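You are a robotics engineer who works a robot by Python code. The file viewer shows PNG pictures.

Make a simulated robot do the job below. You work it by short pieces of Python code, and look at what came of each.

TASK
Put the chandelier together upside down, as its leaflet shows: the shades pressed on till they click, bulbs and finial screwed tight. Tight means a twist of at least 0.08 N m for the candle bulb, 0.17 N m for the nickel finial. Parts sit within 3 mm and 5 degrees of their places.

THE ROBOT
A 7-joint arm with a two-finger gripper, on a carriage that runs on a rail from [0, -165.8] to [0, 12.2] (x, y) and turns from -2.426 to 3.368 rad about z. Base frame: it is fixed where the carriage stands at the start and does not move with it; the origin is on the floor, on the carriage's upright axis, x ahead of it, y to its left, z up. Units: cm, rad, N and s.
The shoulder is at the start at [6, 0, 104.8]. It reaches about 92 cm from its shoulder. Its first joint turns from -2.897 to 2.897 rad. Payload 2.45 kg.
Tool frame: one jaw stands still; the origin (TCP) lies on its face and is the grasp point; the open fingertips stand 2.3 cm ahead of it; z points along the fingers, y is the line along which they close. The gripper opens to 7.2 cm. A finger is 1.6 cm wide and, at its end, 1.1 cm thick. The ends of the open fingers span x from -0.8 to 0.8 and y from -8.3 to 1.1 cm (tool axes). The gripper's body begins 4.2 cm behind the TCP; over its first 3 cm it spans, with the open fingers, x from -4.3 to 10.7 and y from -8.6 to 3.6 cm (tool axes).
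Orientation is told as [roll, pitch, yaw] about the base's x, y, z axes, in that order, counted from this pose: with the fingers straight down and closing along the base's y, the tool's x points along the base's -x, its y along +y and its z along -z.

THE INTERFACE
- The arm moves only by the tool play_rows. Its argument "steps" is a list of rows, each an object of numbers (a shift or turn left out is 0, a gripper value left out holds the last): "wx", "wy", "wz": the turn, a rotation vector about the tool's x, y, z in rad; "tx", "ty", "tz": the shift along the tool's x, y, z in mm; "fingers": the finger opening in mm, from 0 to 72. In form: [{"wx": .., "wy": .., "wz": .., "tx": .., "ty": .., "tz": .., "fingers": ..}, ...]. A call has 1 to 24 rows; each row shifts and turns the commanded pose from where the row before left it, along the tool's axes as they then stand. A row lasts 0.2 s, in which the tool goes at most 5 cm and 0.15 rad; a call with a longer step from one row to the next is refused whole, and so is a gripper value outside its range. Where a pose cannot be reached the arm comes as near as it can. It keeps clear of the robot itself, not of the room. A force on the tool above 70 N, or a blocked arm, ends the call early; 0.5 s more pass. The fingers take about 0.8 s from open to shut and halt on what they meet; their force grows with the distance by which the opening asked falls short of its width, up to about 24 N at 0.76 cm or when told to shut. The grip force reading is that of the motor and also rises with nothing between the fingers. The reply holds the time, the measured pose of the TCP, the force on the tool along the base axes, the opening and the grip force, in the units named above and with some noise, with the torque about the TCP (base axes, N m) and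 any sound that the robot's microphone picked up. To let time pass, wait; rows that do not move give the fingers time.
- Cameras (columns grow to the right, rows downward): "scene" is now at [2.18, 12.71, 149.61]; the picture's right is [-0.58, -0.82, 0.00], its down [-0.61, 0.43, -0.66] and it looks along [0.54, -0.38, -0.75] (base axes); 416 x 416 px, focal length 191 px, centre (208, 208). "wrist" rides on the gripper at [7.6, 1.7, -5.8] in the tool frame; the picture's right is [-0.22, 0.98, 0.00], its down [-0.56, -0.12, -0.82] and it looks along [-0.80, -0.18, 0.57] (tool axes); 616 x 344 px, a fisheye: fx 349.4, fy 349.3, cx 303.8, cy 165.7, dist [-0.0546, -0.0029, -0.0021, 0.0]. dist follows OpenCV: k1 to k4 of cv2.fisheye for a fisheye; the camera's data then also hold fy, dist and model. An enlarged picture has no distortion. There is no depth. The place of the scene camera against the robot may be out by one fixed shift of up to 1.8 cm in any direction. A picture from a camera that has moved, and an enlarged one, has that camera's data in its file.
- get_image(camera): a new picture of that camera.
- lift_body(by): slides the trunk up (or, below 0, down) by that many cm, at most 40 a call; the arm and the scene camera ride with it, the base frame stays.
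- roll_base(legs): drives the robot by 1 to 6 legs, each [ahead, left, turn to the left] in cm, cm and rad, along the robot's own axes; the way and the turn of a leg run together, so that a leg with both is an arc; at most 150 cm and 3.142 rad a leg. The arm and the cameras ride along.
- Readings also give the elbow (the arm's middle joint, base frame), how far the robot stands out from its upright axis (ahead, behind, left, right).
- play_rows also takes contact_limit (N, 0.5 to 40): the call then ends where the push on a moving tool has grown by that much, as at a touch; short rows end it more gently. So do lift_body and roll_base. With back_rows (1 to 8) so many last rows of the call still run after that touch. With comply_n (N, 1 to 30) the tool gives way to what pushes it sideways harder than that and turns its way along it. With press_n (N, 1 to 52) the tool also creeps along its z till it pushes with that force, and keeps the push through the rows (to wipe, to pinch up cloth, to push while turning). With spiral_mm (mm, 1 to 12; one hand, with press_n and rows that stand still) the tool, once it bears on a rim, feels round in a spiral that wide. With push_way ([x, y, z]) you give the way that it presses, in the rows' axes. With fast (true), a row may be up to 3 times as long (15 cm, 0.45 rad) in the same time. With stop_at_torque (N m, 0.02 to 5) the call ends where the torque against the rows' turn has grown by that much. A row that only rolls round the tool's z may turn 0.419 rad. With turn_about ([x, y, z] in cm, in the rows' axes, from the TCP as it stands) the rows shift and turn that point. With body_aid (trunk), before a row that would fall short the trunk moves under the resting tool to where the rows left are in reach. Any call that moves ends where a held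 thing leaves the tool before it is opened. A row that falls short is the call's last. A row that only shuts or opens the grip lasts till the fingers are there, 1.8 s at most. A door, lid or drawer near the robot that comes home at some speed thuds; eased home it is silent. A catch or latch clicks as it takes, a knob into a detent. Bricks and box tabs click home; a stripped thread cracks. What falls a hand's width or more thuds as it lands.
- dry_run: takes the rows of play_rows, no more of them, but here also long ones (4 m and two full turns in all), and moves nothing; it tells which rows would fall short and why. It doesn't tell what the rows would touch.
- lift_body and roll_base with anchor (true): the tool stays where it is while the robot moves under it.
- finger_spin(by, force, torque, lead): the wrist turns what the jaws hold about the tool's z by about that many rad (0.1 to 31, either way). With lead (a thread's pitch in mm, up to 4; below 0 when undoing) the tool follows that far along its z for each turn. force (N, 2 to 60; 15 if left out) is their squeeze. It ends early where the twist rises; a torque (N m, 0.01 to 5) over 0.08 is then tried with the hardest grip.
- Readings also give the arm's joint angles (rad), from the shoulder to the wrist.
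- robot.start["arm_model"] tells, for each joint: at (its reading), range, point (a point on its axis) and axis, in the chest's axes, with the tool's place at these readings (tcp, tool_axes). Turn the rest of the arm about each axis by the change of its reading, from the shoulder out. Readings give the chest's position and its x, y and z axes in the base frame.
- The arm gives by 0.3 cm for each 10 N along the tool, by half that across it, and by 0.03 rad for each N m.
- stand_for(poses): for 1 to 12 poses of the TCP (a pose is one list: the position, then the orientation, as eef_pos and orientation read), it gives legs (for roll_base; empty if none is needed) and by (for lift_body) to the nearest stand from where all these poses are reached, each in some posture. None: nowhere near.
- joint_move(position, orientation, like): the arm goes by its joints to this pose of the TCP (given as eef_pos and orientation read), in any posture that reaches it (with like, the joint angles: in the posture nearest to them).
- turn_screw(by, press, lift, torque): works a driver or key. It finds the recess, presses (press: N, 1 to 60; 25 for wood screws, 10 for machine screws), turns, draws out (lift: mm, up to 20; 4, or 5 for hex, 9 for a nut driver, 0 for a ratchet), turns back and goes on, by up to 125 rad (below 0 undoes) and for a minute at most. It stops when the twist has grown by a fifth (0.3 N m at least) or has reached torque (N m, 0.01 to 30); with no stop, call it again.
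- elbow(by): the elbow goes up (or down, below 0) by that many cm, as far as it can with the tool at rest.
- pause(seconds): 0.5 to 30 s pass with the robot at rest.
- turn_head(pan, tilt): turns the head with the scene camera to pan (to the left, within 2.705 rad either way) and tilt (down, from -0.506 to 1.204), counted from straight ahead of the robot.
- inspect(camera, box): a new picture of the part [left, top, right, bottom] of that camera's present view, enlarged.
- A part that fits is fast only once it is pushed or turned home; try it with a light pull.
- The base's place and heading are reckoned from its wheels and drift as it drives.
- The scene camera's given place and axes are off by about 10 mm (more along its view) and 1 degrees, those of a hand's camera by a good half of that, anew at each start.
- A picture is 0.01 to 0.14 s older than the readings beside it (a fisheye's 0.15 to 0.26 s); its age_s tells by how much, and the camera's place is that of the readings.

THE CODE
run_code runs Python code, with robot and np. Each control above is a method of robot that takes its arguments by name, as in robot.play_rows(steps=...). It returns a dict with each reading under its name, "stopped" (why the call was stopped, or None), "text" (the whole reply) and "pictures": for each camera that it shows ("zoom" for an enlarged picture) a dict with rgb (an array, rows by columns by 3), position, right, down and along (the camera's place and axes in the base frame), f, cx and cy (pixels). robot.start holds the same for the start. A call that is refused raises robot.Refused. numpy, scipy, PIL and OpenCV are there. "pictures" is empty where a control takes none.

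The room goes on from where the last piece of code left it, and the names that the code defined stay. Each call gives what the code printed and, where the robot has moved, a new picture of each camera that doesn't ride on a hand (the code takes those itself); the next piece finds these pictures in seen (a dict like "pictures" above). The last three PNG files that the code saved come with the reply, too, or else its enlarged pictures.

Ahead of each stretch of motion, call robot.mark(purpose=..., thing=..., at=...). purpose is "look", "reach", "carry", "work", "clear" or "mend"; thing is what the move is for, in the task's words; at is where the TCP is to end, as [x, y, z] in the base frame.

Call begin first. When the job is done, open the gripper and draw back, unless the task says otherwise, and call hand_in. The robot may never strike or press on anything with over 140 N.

Request:
begin()

```text
The code runs in /workdir/runs/start0.
time_s: 0.0
eef_pos: [12.0, -40.59, 117.78]
orientation: [-0.001, -0.002, 0.001]
ft_force: [0.1, 0.0, -0.1]
ft_torque: [0.03, -0.02, 0.02]
grip_width: 7.2
finger_force: 0.0
joint angles: [1.478, 0.143, 0.066, 1.81, -0.412, 1.407, -1.81]
elbow: [7.01, -9.52, 144.47]
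trunk travel left (down, up): [-53.1, 5.9]
robot x, y, heading: [0.06, -0.08, -0.002]
stands out: [21.9, 22.8, 33.2, 186.8]
chest position: [0.09, 0.06, 104.77]
chest axes: [[1.0, 0.0, 0.0], [0.0, 1.0, 0.0], [0.0, 0.0, 1.0]]
head pan, tilt: [-0.613, 0.85]
at 0 s; pictures: scene
```

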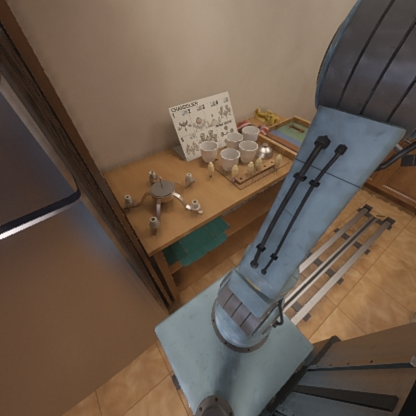

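```python
import json
print({k:(v if k!='pictures' else None) for k,v in robot.start.items()})
from PIL import Image
def save(p,name,s=1):
    im=Image.fromarray(p['rgb'])
    if s!=1: im=im.resize((int(im.width*s),int(im.height*s)),Image.LANCZOS)
    im.save(name)
r=robot.inspect(camera='scene',box=[162,85,242,165]); z=r['pictures']['zoom']; print(z['rgb'].shape,{k:v for k,v in z.items() if k!='rgb'}); save(z,'a.png',2)
r=robot.inspect(camera='scene',box=[195,105,295,205]); save(r['pictures']['zoom'],'b.png',2)
r=robot.inspect(camera='scene',box=[115,150,215,250]); save(r['pictures']['zoom'],'c.png',2)
```

```text
{'stopped': None, 'text': 'time_s: 0.0\neef_pos: [12.0, -40.59, 117.78]\norientation: [-0.001, -0.002, 0.001]\nft_force: [0.1, 0.0, -0.1]\nft_torque: [0.03, -0.02, 0.02]\ngrip_width: 7.2\nfinger_force: 0.0\njoint angles: [1.478, 0.143, 0.066, 1.81, -0.412, 1.407, -1.81]\nelbow: [7.01, -9.52, 144.47]\ntrunk travel left (down, up): [-53.1, 5.9]\nrobot x, y, heading: [0.06, -0.08, -0.002]\nstands out: [21.9, 22.8, 33.2, 186.8]\nchest position: [0.09, 0.06, 104.77]\nchest axes: [[1.0, 0.0, 0.0], [0.0, 1.0, 0.0], [0.0, 0.0, 1.0]]\nhead pan, tilt: [-0.613, 0.85]', 'time_s': 0.0, 'eef_pos': [12.0, -40.59, 117.78], 'orientation': [-0.001, -0.002, 0.001], 'ft_force': [0.1, 0.0, -0.1], 'ft_torque': [0.03, -0.02, 0.02], 'grip_width': 7.2, 'finger_force': 0.0, 'joint angles': [1.478, 0.143, 0.066, 1.81, -0.412, 1.407, -1.81], 'elbow': [7.01, -9.52, 144.47], 'trunk travel left (down, up)': [-53.1, 5.9], 'robot x, y, heading': [0.06, -0.08, -0.002], 'stands out': [21.9, 22.8, 33.2, 186.8], 'chest position': [0.09, 0.06, 104.77], 'chest axes': [[1.0, 0.0, 0.0], [0.0, 1.0, 0.0], [0.0, 0.0, 1.0]], 'head pan, tilt': [-0.613, 0.85], 'pictures': None, 'arm_model': {'at': [1.47742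, 0.14277, 0.06545, 1.80938, -0.41155, 1.40761, -1.81008], 'range': [[-2.86234, 2.86234], [-1.46608, 2.05949], [-2.56563, 2.56563], [0.03491, 2.56563], [-2.86234, 2.86234], [-2.86234, 2.86234], [-3.00197, 3.00197]], 'point': [[6.0, 0.0, -16.84], [6.0, 0.0, 0.0], [6.16, -1.72, 12.05], [7.14, -9.49, 39.63], [8.88, -20.4, 39.33], [12.18, -40.6, 31.13], [12.18, -40.6, 24.13]], 'axis': [[0.0, 0.0, -1.0], [0.9957, 0.0932, 0.0], [0.0133, -0.1417, 0.9898], [0.9875, 0.1575, 0.0093], [0.1496, -0.9162, -0.3719], [0.8412, -0.2056, -0.5001], [0.0, -0.0002, -1.0]], 'slides': [False, False, False, False, False, False, False], 'tcp': [12.18, -40.6, 12.97], 'tool_axes': [[-1.0, 0.0002, 0.0], [0.0002, 1.0, -0.0002], [0.0, -0.0002, -1.0]]}}
(416, 416, 3) {'position': array([  2.18,  12.71, 149.61]), 'right': array([-0.5757, -0.8177,  0.    ]), 'down': array([-0.6143,  0.4325, -0.6599]), 'along': array([ 0.5396, -0.3799, -0.7513]), 'f': 995.0, 'cx': 239.2, 'cy': 639.6, 'age_s': 0.109}
at 0 s; pictures: a.png, b.png, c.png
```

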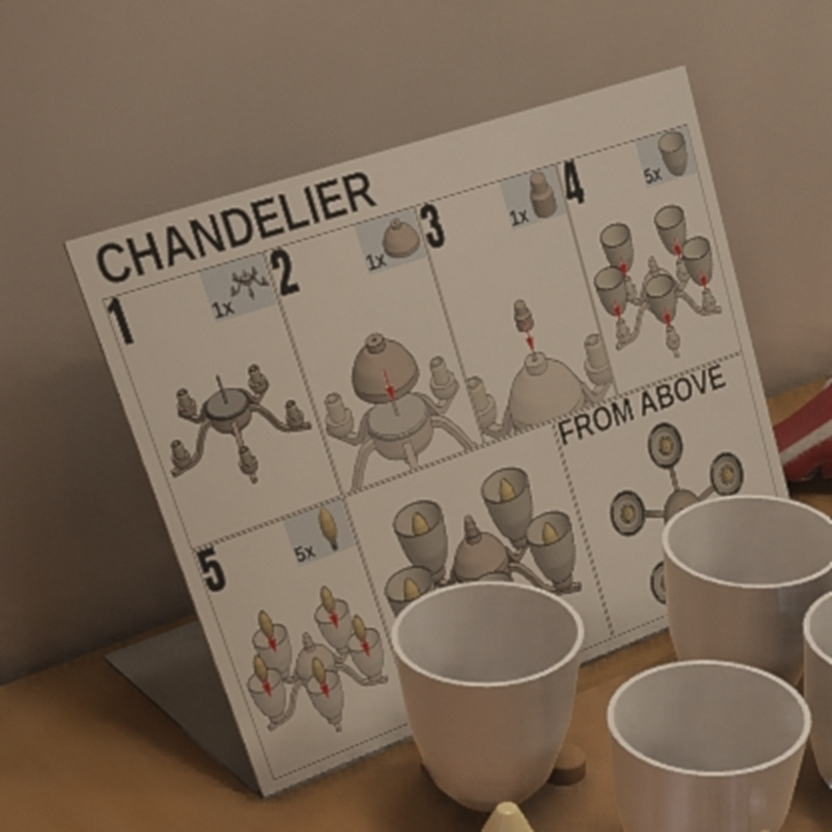

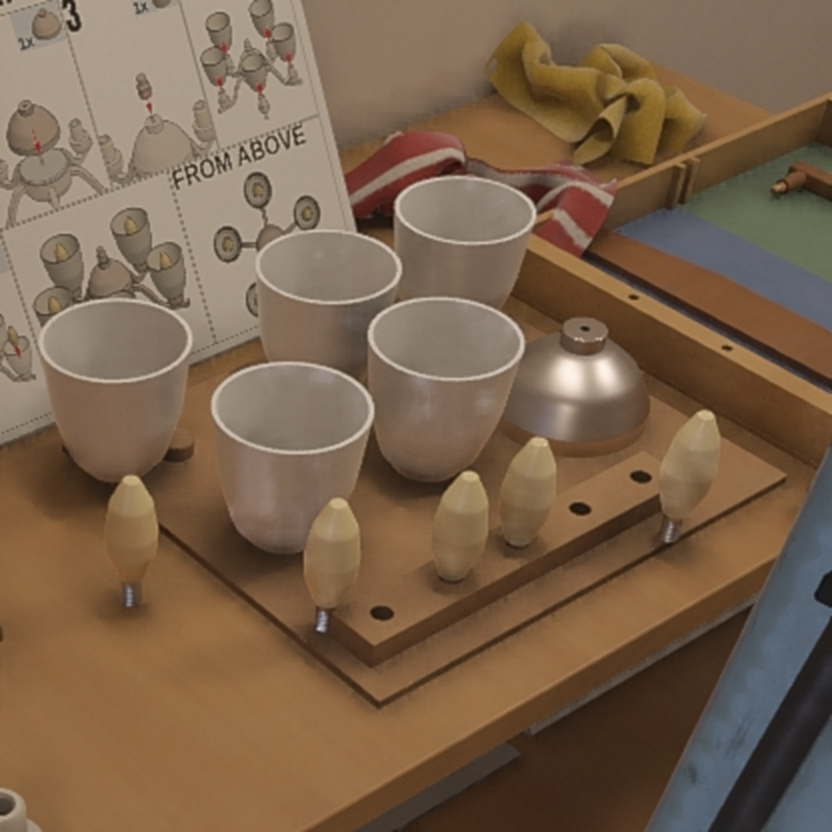

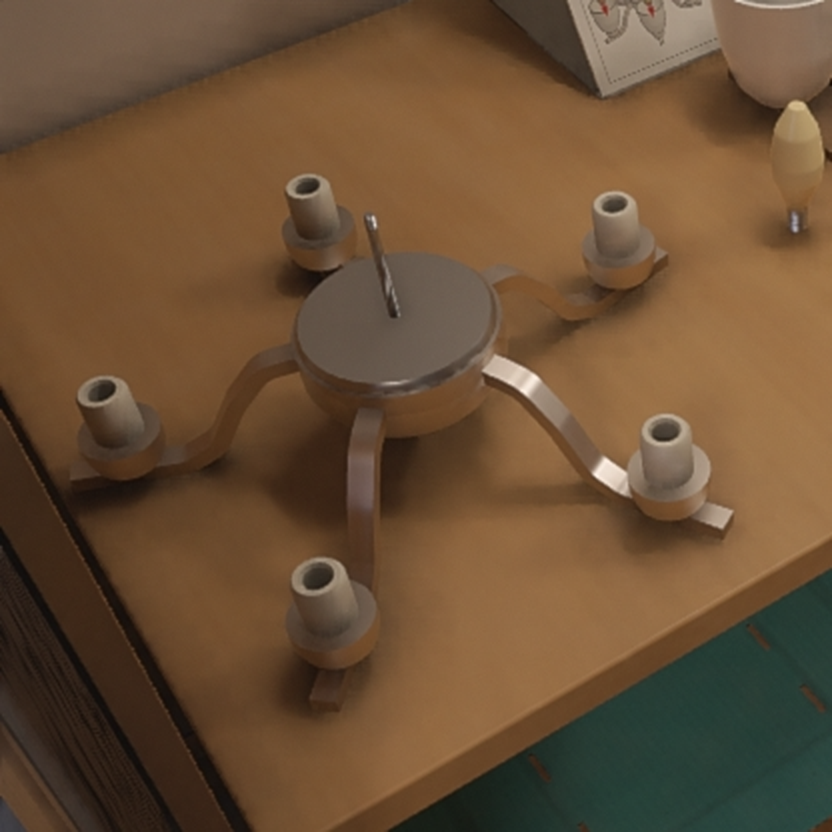

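```python
r=robot.inspect(camera='scene',box=[190,90,232,132]); save(r['pictures']['zoom'],'a.png',2)
r=robot.inspect(camera='scene',box=[195,135,245,185]); save(r['pictures']['zoom'],'b.png',2)
r=robot.get_image(camera='wrist'); save(r['pictures']['wrist'],'c.png',2); print({k:v for k,v in r['pictures']['wrist'].items() if k!='rgb'})
```

```text
{'position': array([  4.63, -38.8 , 123.68]), 'right': array([2.163e-01, 9.763e-01, 3.000e-04]), 'down': array([ 0.5604, -0.1244,  0.8188]), 'along': array([ 0.7994, -0.1769, -0.5741]), 'f': 349.4, 'cx': 303.8, 'cy': 165.7, 'fy': 349.3, 'dist': array([-0.0546, -0.0029, -0.0021,  0.    ]), 'model': 'fisheye', 'age_s': 0.219}
at 0 s; pictures: a.png, b.png, c.png
```

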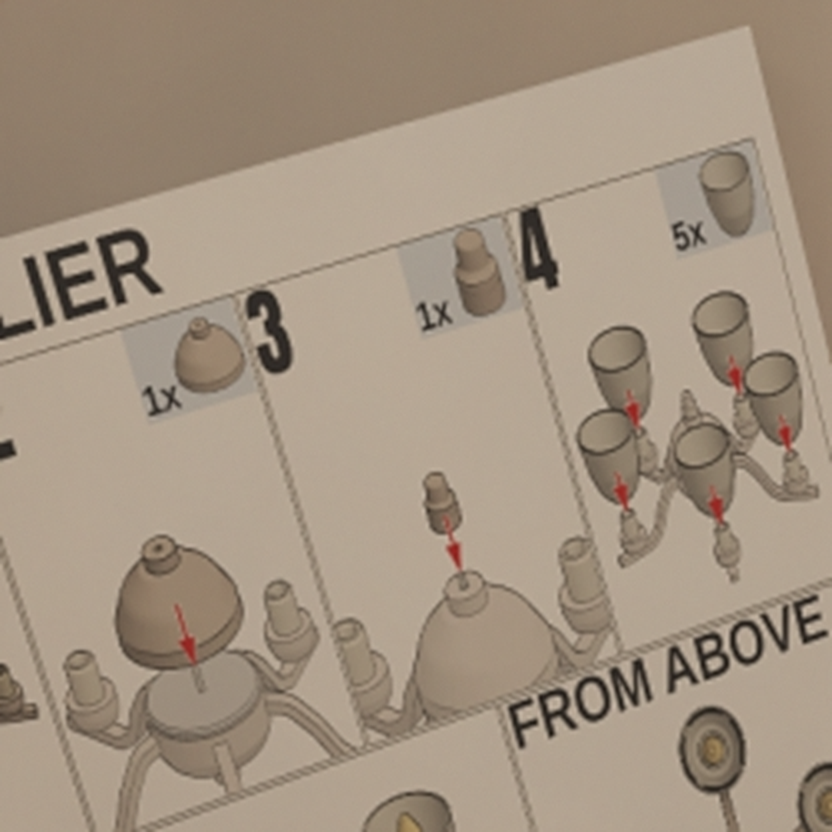

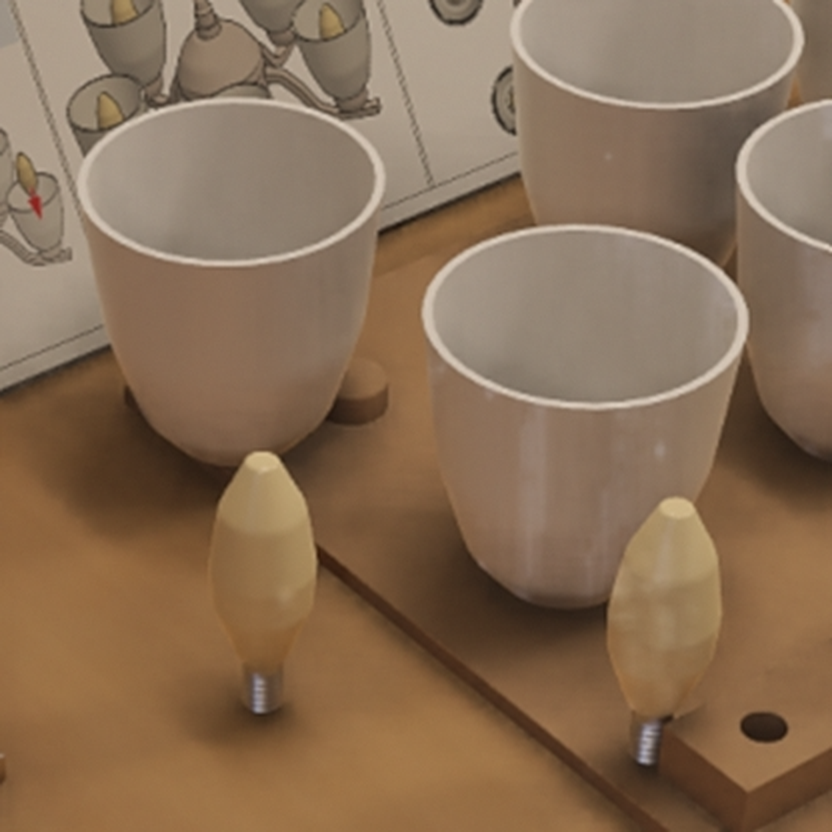

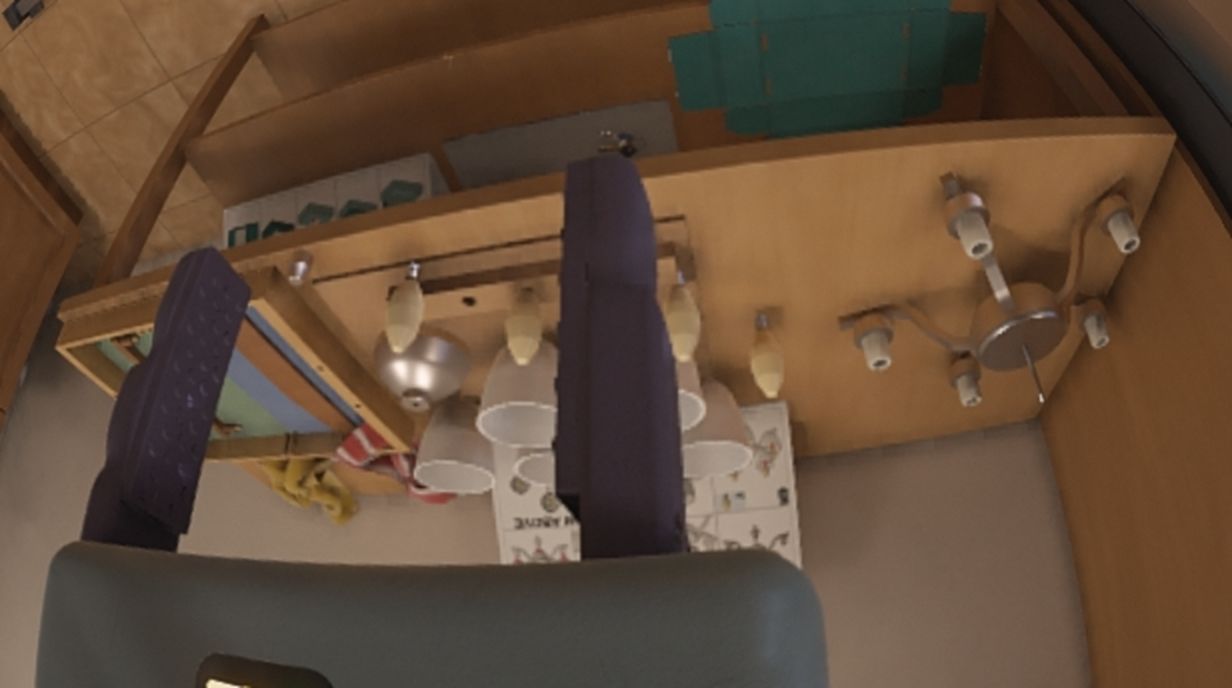

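```python
import cv2, pickle
from scipy.spatial.transform import Rotation as Ro
from scipy.optimize import least_squares
np.set_printoptions(precision=3,suppress=True,linewidth=150)
P={}
def zoom(cam,box,name,s=2):
    r=robot.inspect(camera=cam,box=[int(b) for b in box]); z=r['pictures']['zoom']; z['s']=s; P[name]=z; save(z,name+'.png',s); return z
def grab(cam,name,s=2):
    r=robot.get_image(camera=cam); z=r['pictures'][cam]; z['s']=s; P[name]=z; save(z,name+'.png',s); return z
def info(z): print(z['rgb'].shape,{k:v for k,v in z.items() if k!='rgb'})
info(zoom('wrist',[410,70,590,220],'w0a'))
info(zoom('wrist',[130,110,290,260],'w0b'))
info(zoom('wrist',[310,100,440,250],'w0c'))
```

```text
(616, 616, 3) {'position': array([  4.63, -38.8 , 123.68]), 'right': array([0.216, 0.976, 0.   ]), 'down': array([ 0.56 , -0.124,  0.819]), 'along': array([ 0.799, -0.177, -0.574]), 'f': 686.6, 'cx': -217.1, 'cy': 370.8, 'age_s': 0.219, 's': 2}
(616, 616, 3) {'position': array([  4.63, -38.8 , 123.68]), 'right': array([0.216, 0.976, 0.   ]), 'down': array([ 0.56 , -0.124,  0.819]), 'along': array([ 0.799, -0.177, -0.574]), 'f': 1158.7, 'cx': 661.9, 'cy': 232.0, 'age_s': 0.219, 's': 2}
(616, 616, 3) {'position': array([  4.63, -38.8 , 123.68]), 'right': array([0.216, 0.976, 0.   ]), 'down': array([ 0.56 , -0.124,  0.819]), 'along': array([ 0.799, -0.177, -0.574]), 'f': 1319.4, 'cx': 15.4, 'cy': 268.0, 'age_s': 0.219, 's': 2}
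at 0 s; pictures: w0a.png, w0b.png, w0c.png
```

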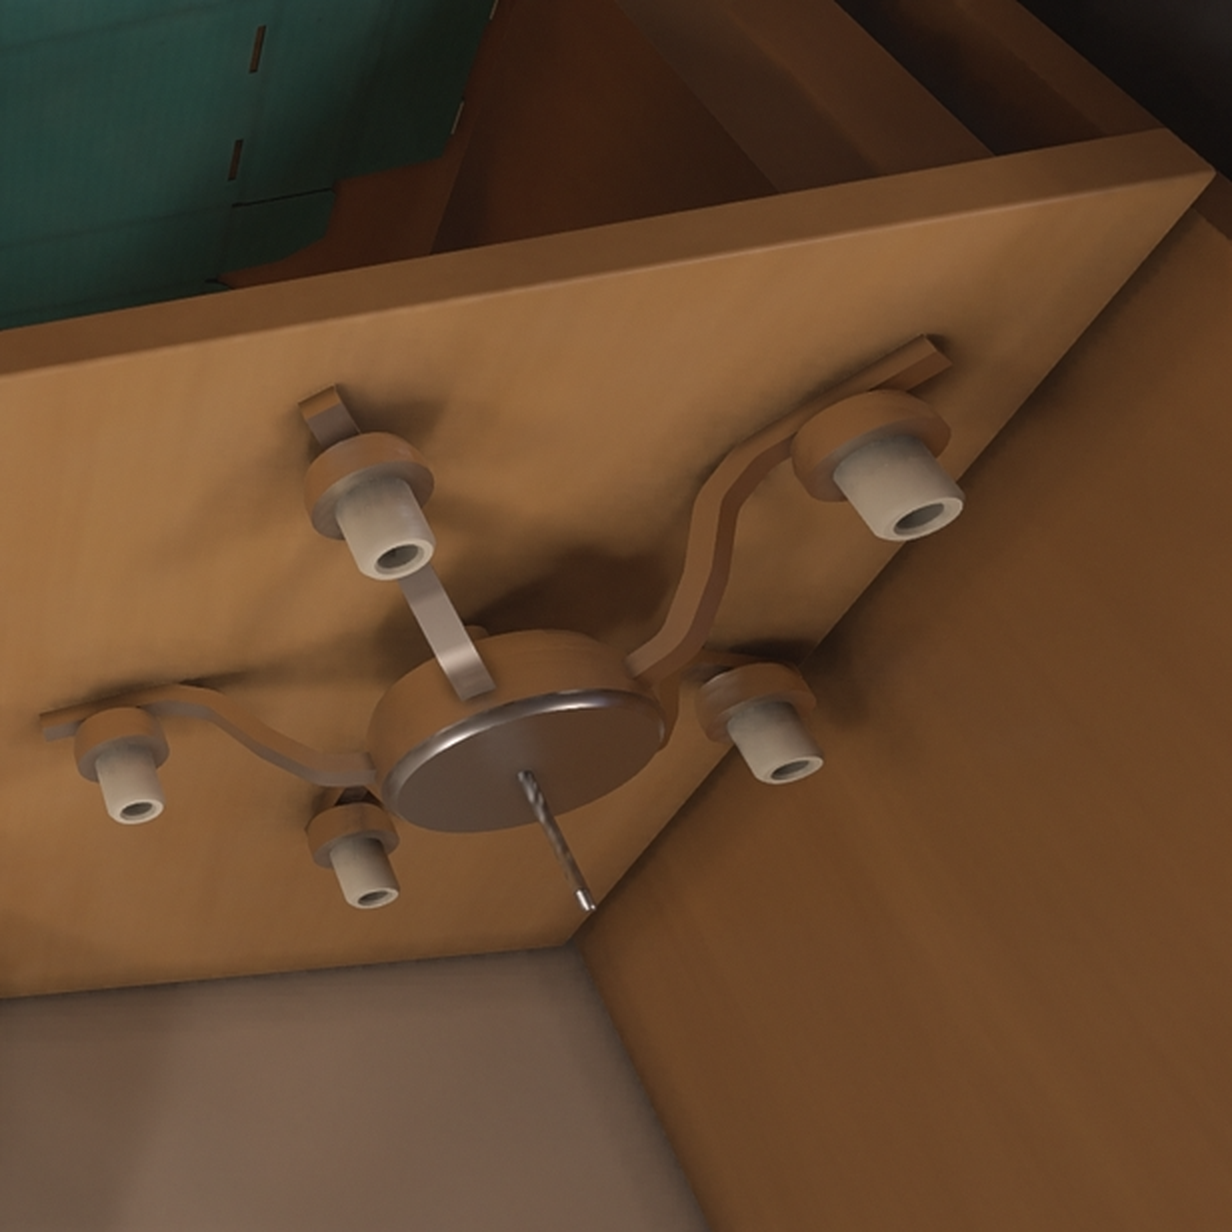

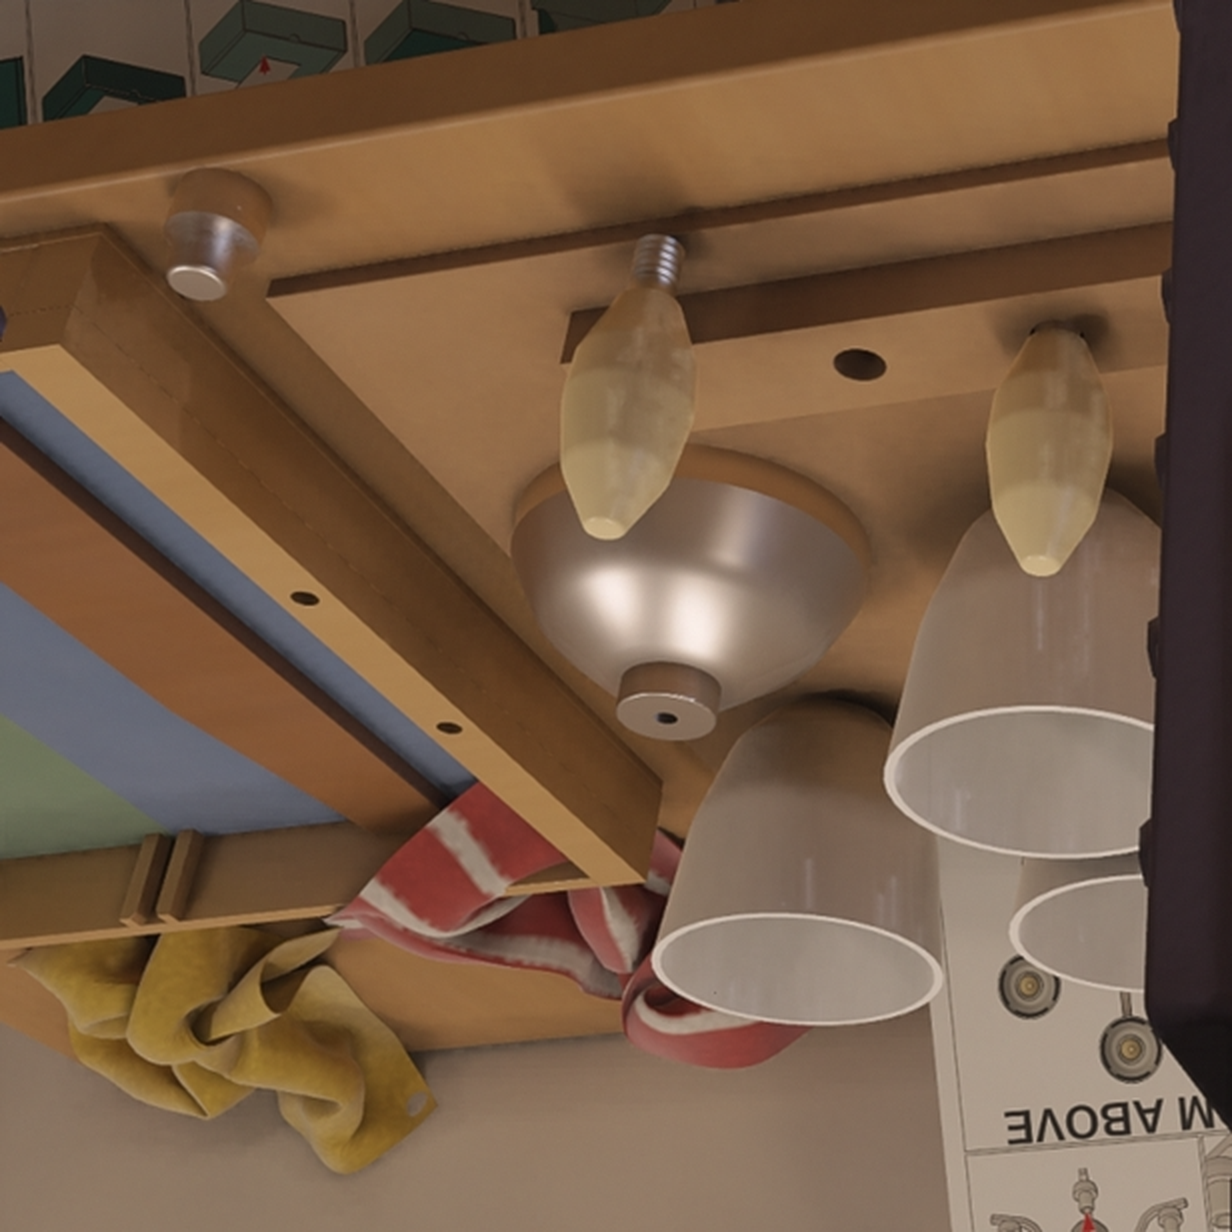

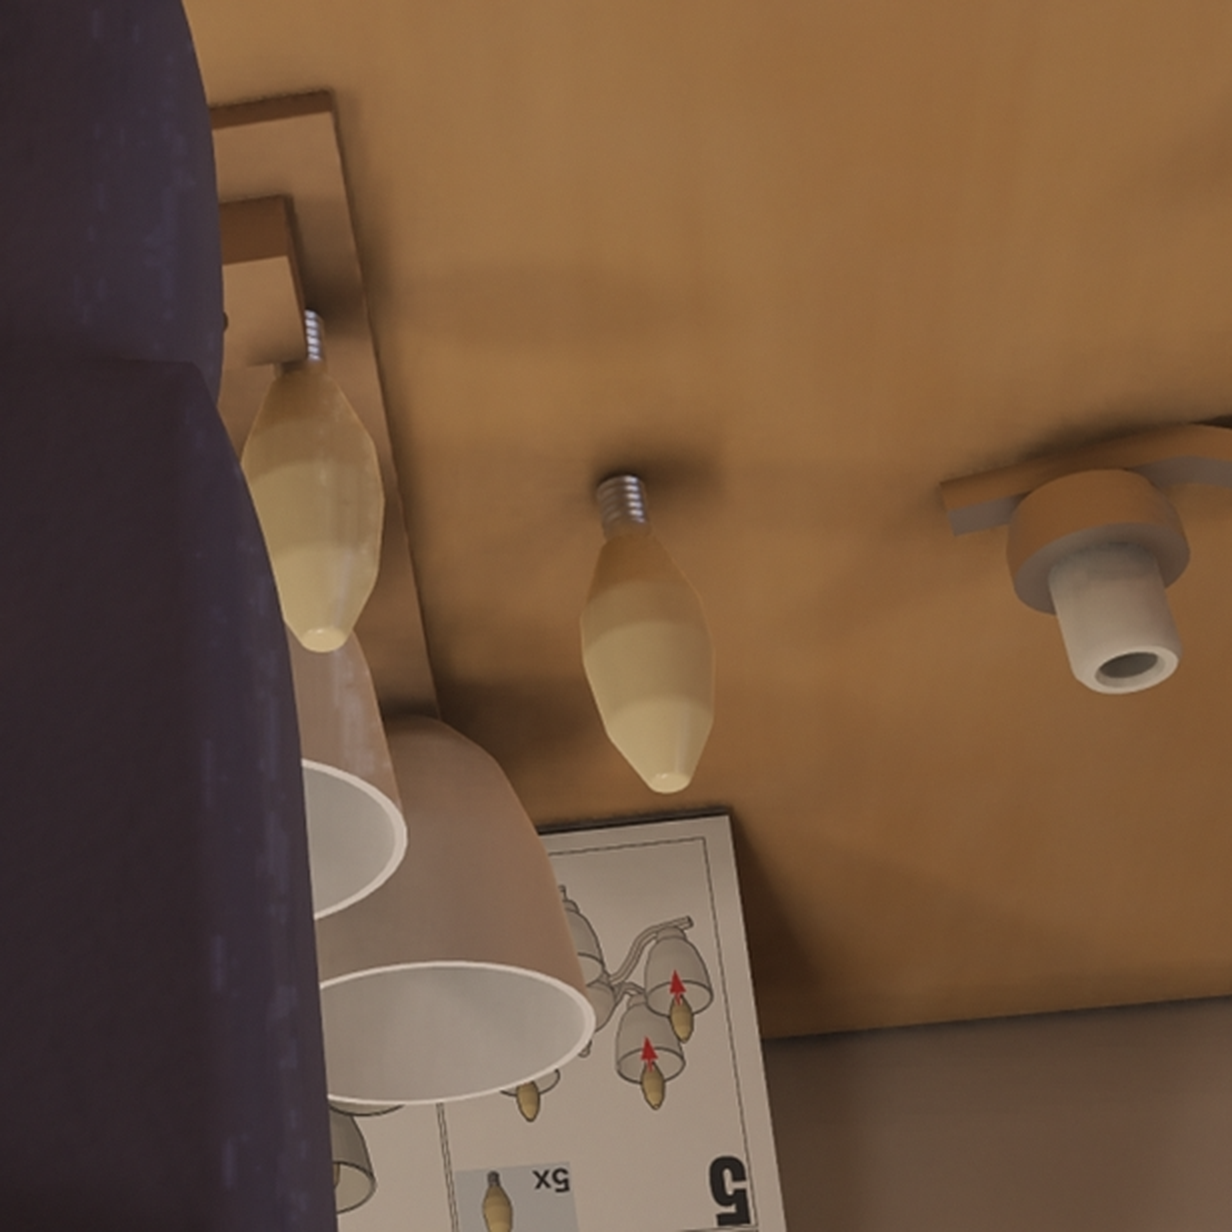

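```python
def ray(z,u,v,s=None):
    s=z.get('s',1) if s is None else s
    u=u/s; v=v/s
    if z.get('model')=='fisheye':
        K=np.array([[z['f'],0,z['cx']],[0,z['fy'],z['cy']],[0,0,1]])
        x,y=cv2.fisheye.undistortPoints(np.array([[[u,v]]],float),K,np.array(z['dist'],float))[0,0]
    else:
        x=(u-z['cx'])/z['f']; y=(v-z['cy'])/z['f']
    d=np.array(z['along'])+x*np.array(z['right'])+y*np.array(z['down'])
    return np.array(z['position'],float), d/np.linalg.norm(d)
def proj(z,p,s=None):
    s=z.get('s',1) if s is None else s
    q=np.atleast_2d(p)-np.array(z['position'])
    c=np.stack([q@np.array(z['right']),q@np.array(z['down']),q@np.array(z['along'])],1)
    if z.get('model')=='fisheye':
        r=np.hypot(c[:,0],c[:,1]); th=np.arctan2(r,c[:,2]); k=z['dist']
        td=th*(1+k[0]*th**2+k[1]*th**4+k[2]*th**6+k[3]*th**8)
        o=np.stack([z['f']*td*c[:,0]/r+z['cx'],z['fy']*td*c[:,1]/r+z['cy']],1)
    else:
        o=np.stack([z['f']*c[:,0]/c[:,2]+z['cx'],z['f']*c[:,1]/c[:,2]+z['cy']],1)
    return (o*s).squeeze()
def tri(*rays):
    A=np.zeros((3,3));b=np.zeros(3)
    for o,d in rays:
        M=np.eye(3)-np.outer(d,d);A+=M;b+=M@o
    p=np.linalg.solve(A,b)
    return p,[round(float(np.linalg.norm(np.cross(p-o,d))),2) for o,d in rays]
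def onz(r,zz):
    o,d=r; return o+d*(zz-o[2])/d[2]
zoom('scene',[195,105,295,205],'s0b'); zoom('scene',[115,150,215,250],'s0c')
pairs={
'S_frontR':(('s0c',666,430),('w0a',401,557)),
'S_frontL':(('s0c',318,576),('w0a',922,518)),
'S_left':(('s0c',101,391),('w0a',792,769)),
'S_back':(('s0c',307,187),('w0a',374,897)),
'S_right':(('s0c',614,204),('w0a',137,810)),
'rodtip':(('s0c',370,217),('w0a',590,908)),
'rodbase':(('s0c',395,315),('w0a',526,774)),
'cover':(('s0b',584,329),('w0b',666,717)),
'bulbE':(('s0b',705,415),('w0b',604,527)),
'bulbD':(('s0b',539,442),('w0b',1041,565)),
'bulbA':(('s0b',131,481),('w0c',668,783)),
'bulbB':(('s0b',338,504),('w0c',322,639)),
'hole':(('s0b',580,509),('w0b',860,364)),
'trayFR':(('s0b',787,477),('w0b',266,297)),
'trayFL':(('s0b',380,702),('w0c',331,109)),
'shBackR':(('s0b',465,210),('w0b',797,968)),
'shFrontR':(('s0b',446,339),('w0b',1048,782)),
'shBackL':(('s0b',116,339),('w0c',425,1033)),
}
for k,(a,b) in pairs.items():
    print(k,*tri(ray(P[a[0]],*a[1:]),ray(P[b[0]],*b[1:])))
zoom('scene',[60,100,260,300],'s0d')
```

```text
S_frontR [ 51.893 -15.552  87.312] [1.15, 1.15]
S_frontL [53.898  3.513 87.039] [0.96, 0.96]
S_left [73.149  7.808 86.593] [0.91, 0.91]
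S_back [83.295 -8.839 86.452] [0.97, 0.97]
S_right [ 70.31  -23.344  86.733] [1.13, 1.13]
rodtip [66.536 -7.11  96.093] [0.95, 0.95]
rodbase [66.434 -7.177 89.211] [1.01, 1.01]
cover [ 68.433 -76.381  86.353] [1.3, 1.3]
bulbE [ 52.606 -69.971  89.843] [1.39, 1.39]
bulbD [ 56.265 -58.565  90.302] [1.32, 1.32]
bulbA [ 68.741 -35.871  89.627] [1.14, 1.14]
bulbB [ 58.469 -43.878  90.536] [1.24, 1.24]
hole [ 56.165 -64.736  82.495] [1.42, 1.42]
trayFR [ 52.531 -83.148  79.623] [1.48, 1.48]
trayFL [ 50.403 -41.958  81.358] [1.33, 1.33]
shBackR [ 82.775 -77.308  89.377] [1.2, 1.2]
shFrontR [ 69.202 -62.656  89.921] [1.24, 1.24]
shBackL [ 81.555 -43.688  90.446] [1.2, 1.2]
at 0 s; pictures: s0b.png, s0c.png, s0d.png
```

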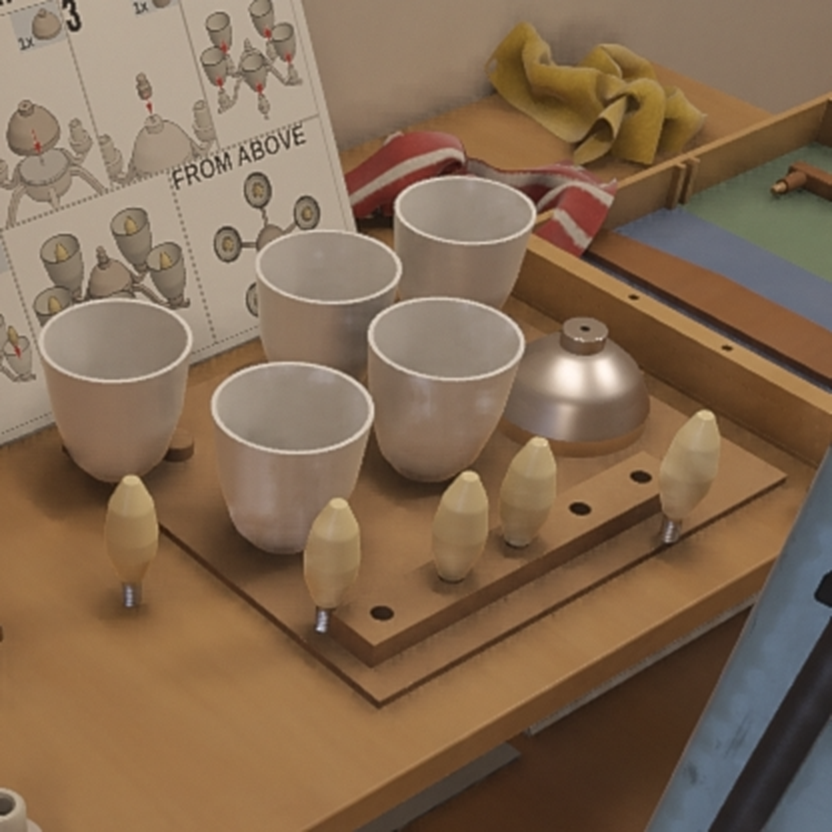

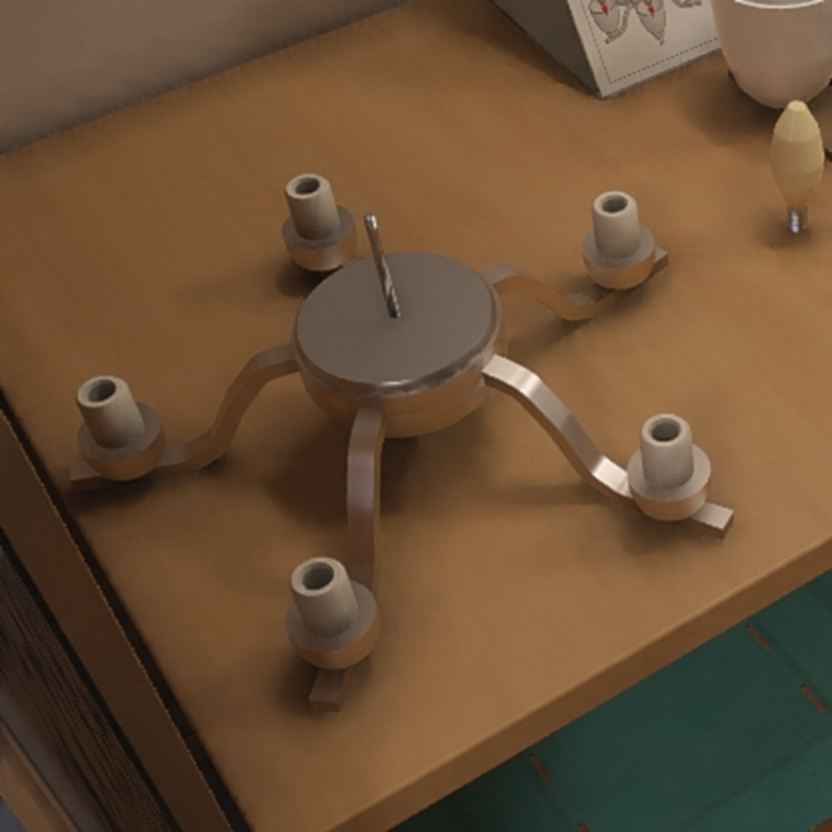

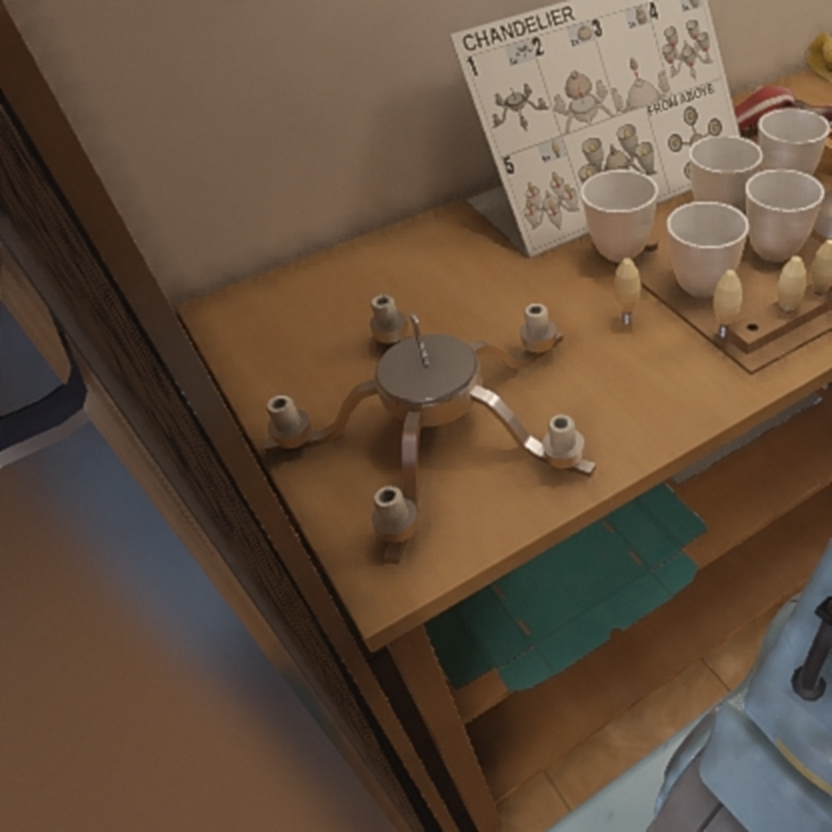

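```python
AM=robot.start['arm_model']
q0=np.array(AM['at']); PT=np.array(AM['point']); AX=np.array(AM['axis']); AX/=np.linalg.norm(AX,axis=1)[:,None]; RG=np.array(AM['range'])
def fk(q):
    R=np.eye(3); t=np.zeros(3); pts=[]
    for i in range(7):
        pts.append(R@PT[i]+t)
        Ri=Ro.from_rotvec(AX[i]*(q[i]-q0[i])).as_matrix()
        t=t+R@(PT[i]-Ri@PT[i]); R=R@Ri
    return R@np.array(AM['tcp'])+t, R@np.array(AM['tool_axes']).T, np.array(pts)
for q4 in [0.035,0.1,0.2,0.3,0.4,0.5,0.7,1.0]:
    q=q0.copy(); q[3]=q4; p,R,pts=fk(q); print(q4,np.linalg.norm(pts[5]-pts[1]))
for k,(a,b) in {'tabFL':(('s0d',370,640),('w0a',1215,173)),'tabBL':(('s0d',178,305),('w0a',570,943))}.items():
    print(k,*tri(ray(P[a[0]],*a[1:]),ray(P[b[0]],*b[1:])))
for x in [76,78,79,80,81,83]:
    print(x,robot.stand_for(poses=[[x,-9,92,0,0,0]])['text'])
zoom('scene',[120,220,190,290],'s0e'); zoom('scene',[70,140,140,210],'s0f'); zoom('wrist',[540,30,616,130],'w0d',1)
```

```text
0.035 73.12556753152217
0.1 73.2952199542551
0.2 73.40688997016855
0.3 73.33733005303253
0.4 73.08672048266496
0.5 72.65571097233658
0.7 71.25743158480581
1.0 67.85008732155545
tabFL [44.689 11.039 80.483] [0.7, 0.7]
tabBL [107.694  12.07   79.649] [0.94, 0.94]
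76 legs: None
by: None
78 legs: None
by: None
79 legs: None
by: None
80 legs: None
by: None
81 legs: None
by: None
83 legs: None
by: None
at 0 s; pictures: scene, s0e.png, s0f.png, w0d.png
```

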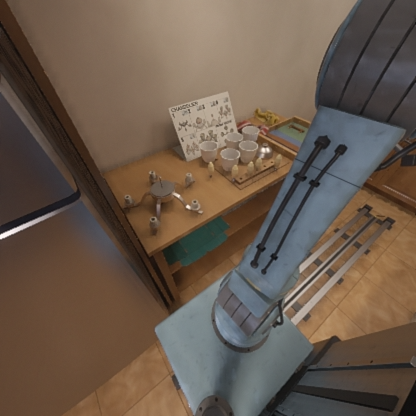

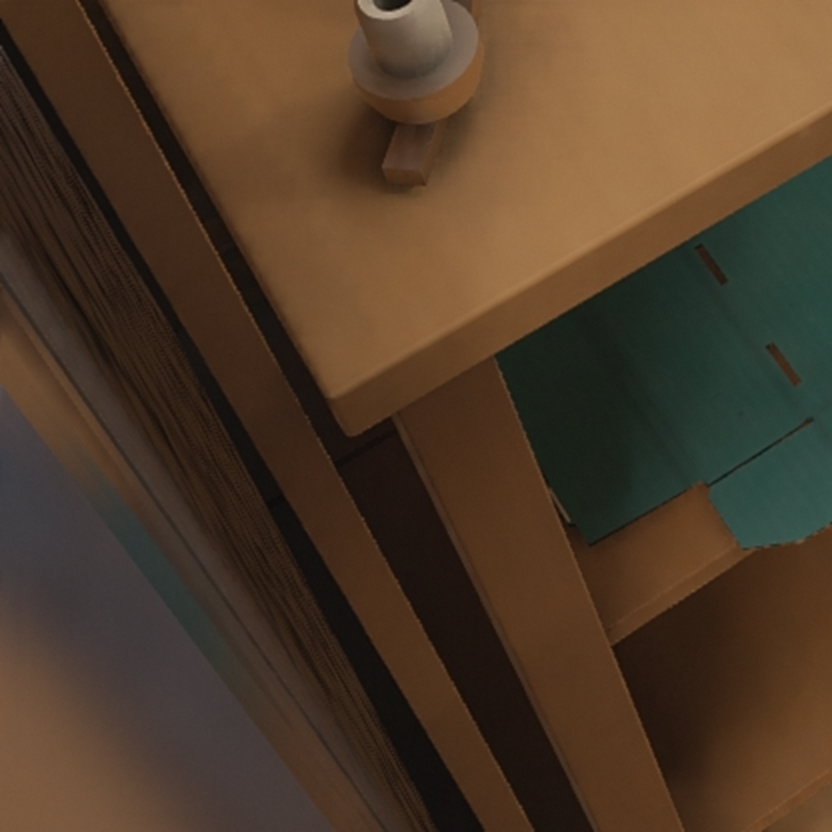

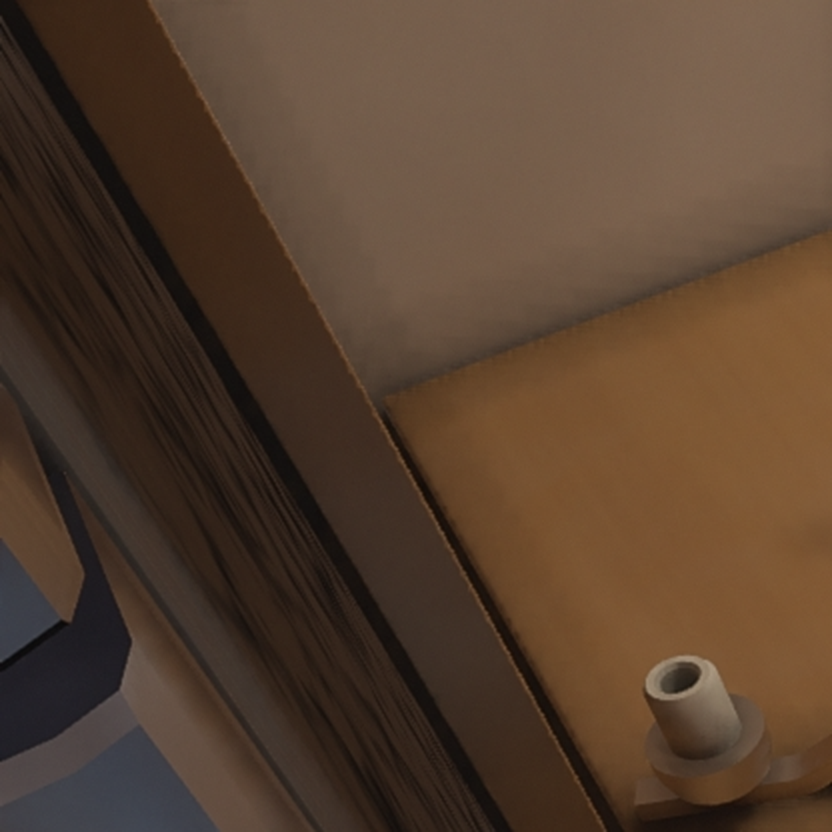

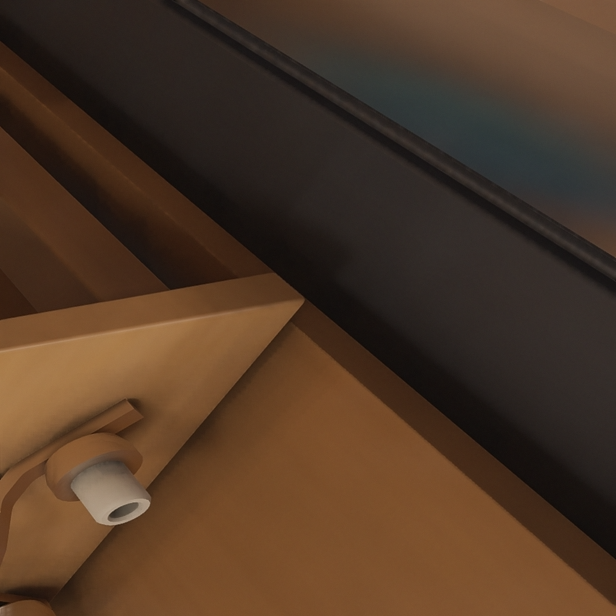

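```python
R0=np.diag([-1.,1,-1])
def ori2R(o): return Ro.from_euler('xyz',o).as_matrix()@R0
def R2ori(R): return Ro.from_matrix(R@R0.T).as_euler('xyz')
def Ryaw(y): return ori2R([0,0,y])
def row(p0,Ra,p1,Rb,f=None):
    t=Ra.T@(np.array(p1,float)-np.array(p0,float))*10; w=Ro.from_matrix(Ra.T@Rb).as_rotvec()
    d=dict(tx=float(t[0]),ty=float(t[1]),tz=float(t[2]),wx=float(w[0]),wy=float(w[1]),wz=float(w[2]))
    if f is not None: d['fingers']=float(f)
    return d
p=np.array(robot.start['eef_pos']); R=ori2R(robot.start['orientation'])
for x in [66,70,72,74,75]:
    print(x,robot.stand_for(poses=[[x,-9,92,0,0,0]])['text'])
for x in [72,75,77,78,79,80]:
    r=robot.dry_run(steps=[row(p,R,[50,-20,105],Ryaw(0)),row([50,-20,105],Ryaw(0),[x,0,92],Ryaw(0))]); print(x,r['text'])
print(r.keys())
r=robot.get_image(camera='scene'); print(r['text'],r.keys())
```

```text
66 legs: []
by: 0.0
70 legs: []
by: 0.0
72 legs: []
by: 0.0
74 legs: []
by: 0.0
75 legs: [[0.0, -7.51, 0.0]]
by: 0.0
72 every row is in reach
75 every row is in reach
77 every row is in reach
78 every row is in reach
79 every row is in reach
80 would fall short: row 2 (row 2: the arm is stretched; short by 1.4 cm and 0.0 rad; no clear posture reaches the last pose from here; it does with the tool turned by [0.367, -0.367, 0.0] rad about the base axes; with body_aid the robot looks for a place from which the rows are in reach)
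dict_keys(['stopped', 'text', 'would fall short', 'pictures'])
taken dict_keys(['stopped', 'text', 'taken', 'pictures'])
at 0 s; pictures: scene
```

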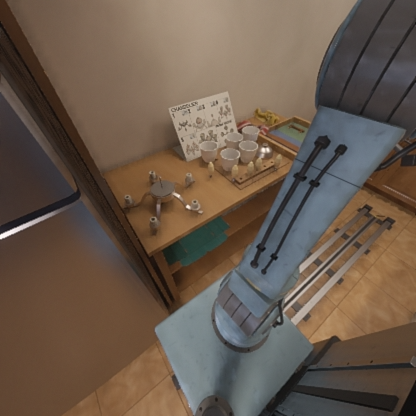

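```python
from scipy.spatial.transform import Slerp
from PIL import ImageDraw
W0=grab('wrist','w0')
ST=dict(robot.start)
CMD={'p':np.array(ST['eef_pos'],float),'R':Ryaw(0)}
# wrist camera mount (nominal)
Rwc=np.stack([W0['right'],W0['down'],W0['along']],1)
print(R0.T@Rwc, R0.T@(W0['position']-CMD['p']))
for i in range(3):
    z=robot.get_image(camera='wrist')['pictures']['wrist']; print(z['position'],z['along'])
MOUNT_R=R0.T@Rwc; MOUNT_p=np.array([7.6,1.7,-5.8])
def simcam(p,R):
    z=dict(W0); Rc=R@MOUNT_R; z['position']=np.array(p)+R@MOUNT_p; z['right'],z['down'],z['along']=Rc.T; return z
EST={k:tri(ray(P[a[0]],*a[1:]),ray(P[b[0]],*b[1:]))[0] for k,(a,b) in pairs.items()}
def preview(poses,name,pts=None,bg=None):
    pts=EST if pts is None else pts
    ims=[]
    for p,R in poses:
        z=simcam(p,R); im=Image.fromarray((W0 if bg is None else bg)['rgb']); d=ImageDraw.Draw(im)
        for k,v in pts.items():
            u=proj(z,v,1); d.ellipse([u[0]-3,u[1]-3,u[0]+3,u[1]+3],fill=(0,255,0)); d.text((u[0]+4,u[1]),k,fill=(0,255,255))
        ims.append(np.array(im))
    Image.fromarray(np.vstack(ims)).save(name)
preview([([42,-30,107],Ryaw(0.12)),([60,-24,97],Ryaw(0.22)),([68,-21,91],Ryaw(0.26))],'a.png')
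```

```text
[[-0.216 -0.56  -0.799]
 [ 0.976 -0.124 -0.177]
 [-0.    -0.819  0.574]] [ 7.37  1.79 -5.9 ]
[  4.63 -38.8  123.68] [ 0.799 -0.177 -0.574]
[  4.63 -38.8  123.68] [ 0.799 -0.177 -0.574]
[  4.63 -38.8  123.68] [ 0.799 -0.177 -0.574]
at 0 s; pictures: w0.png, a.png
```

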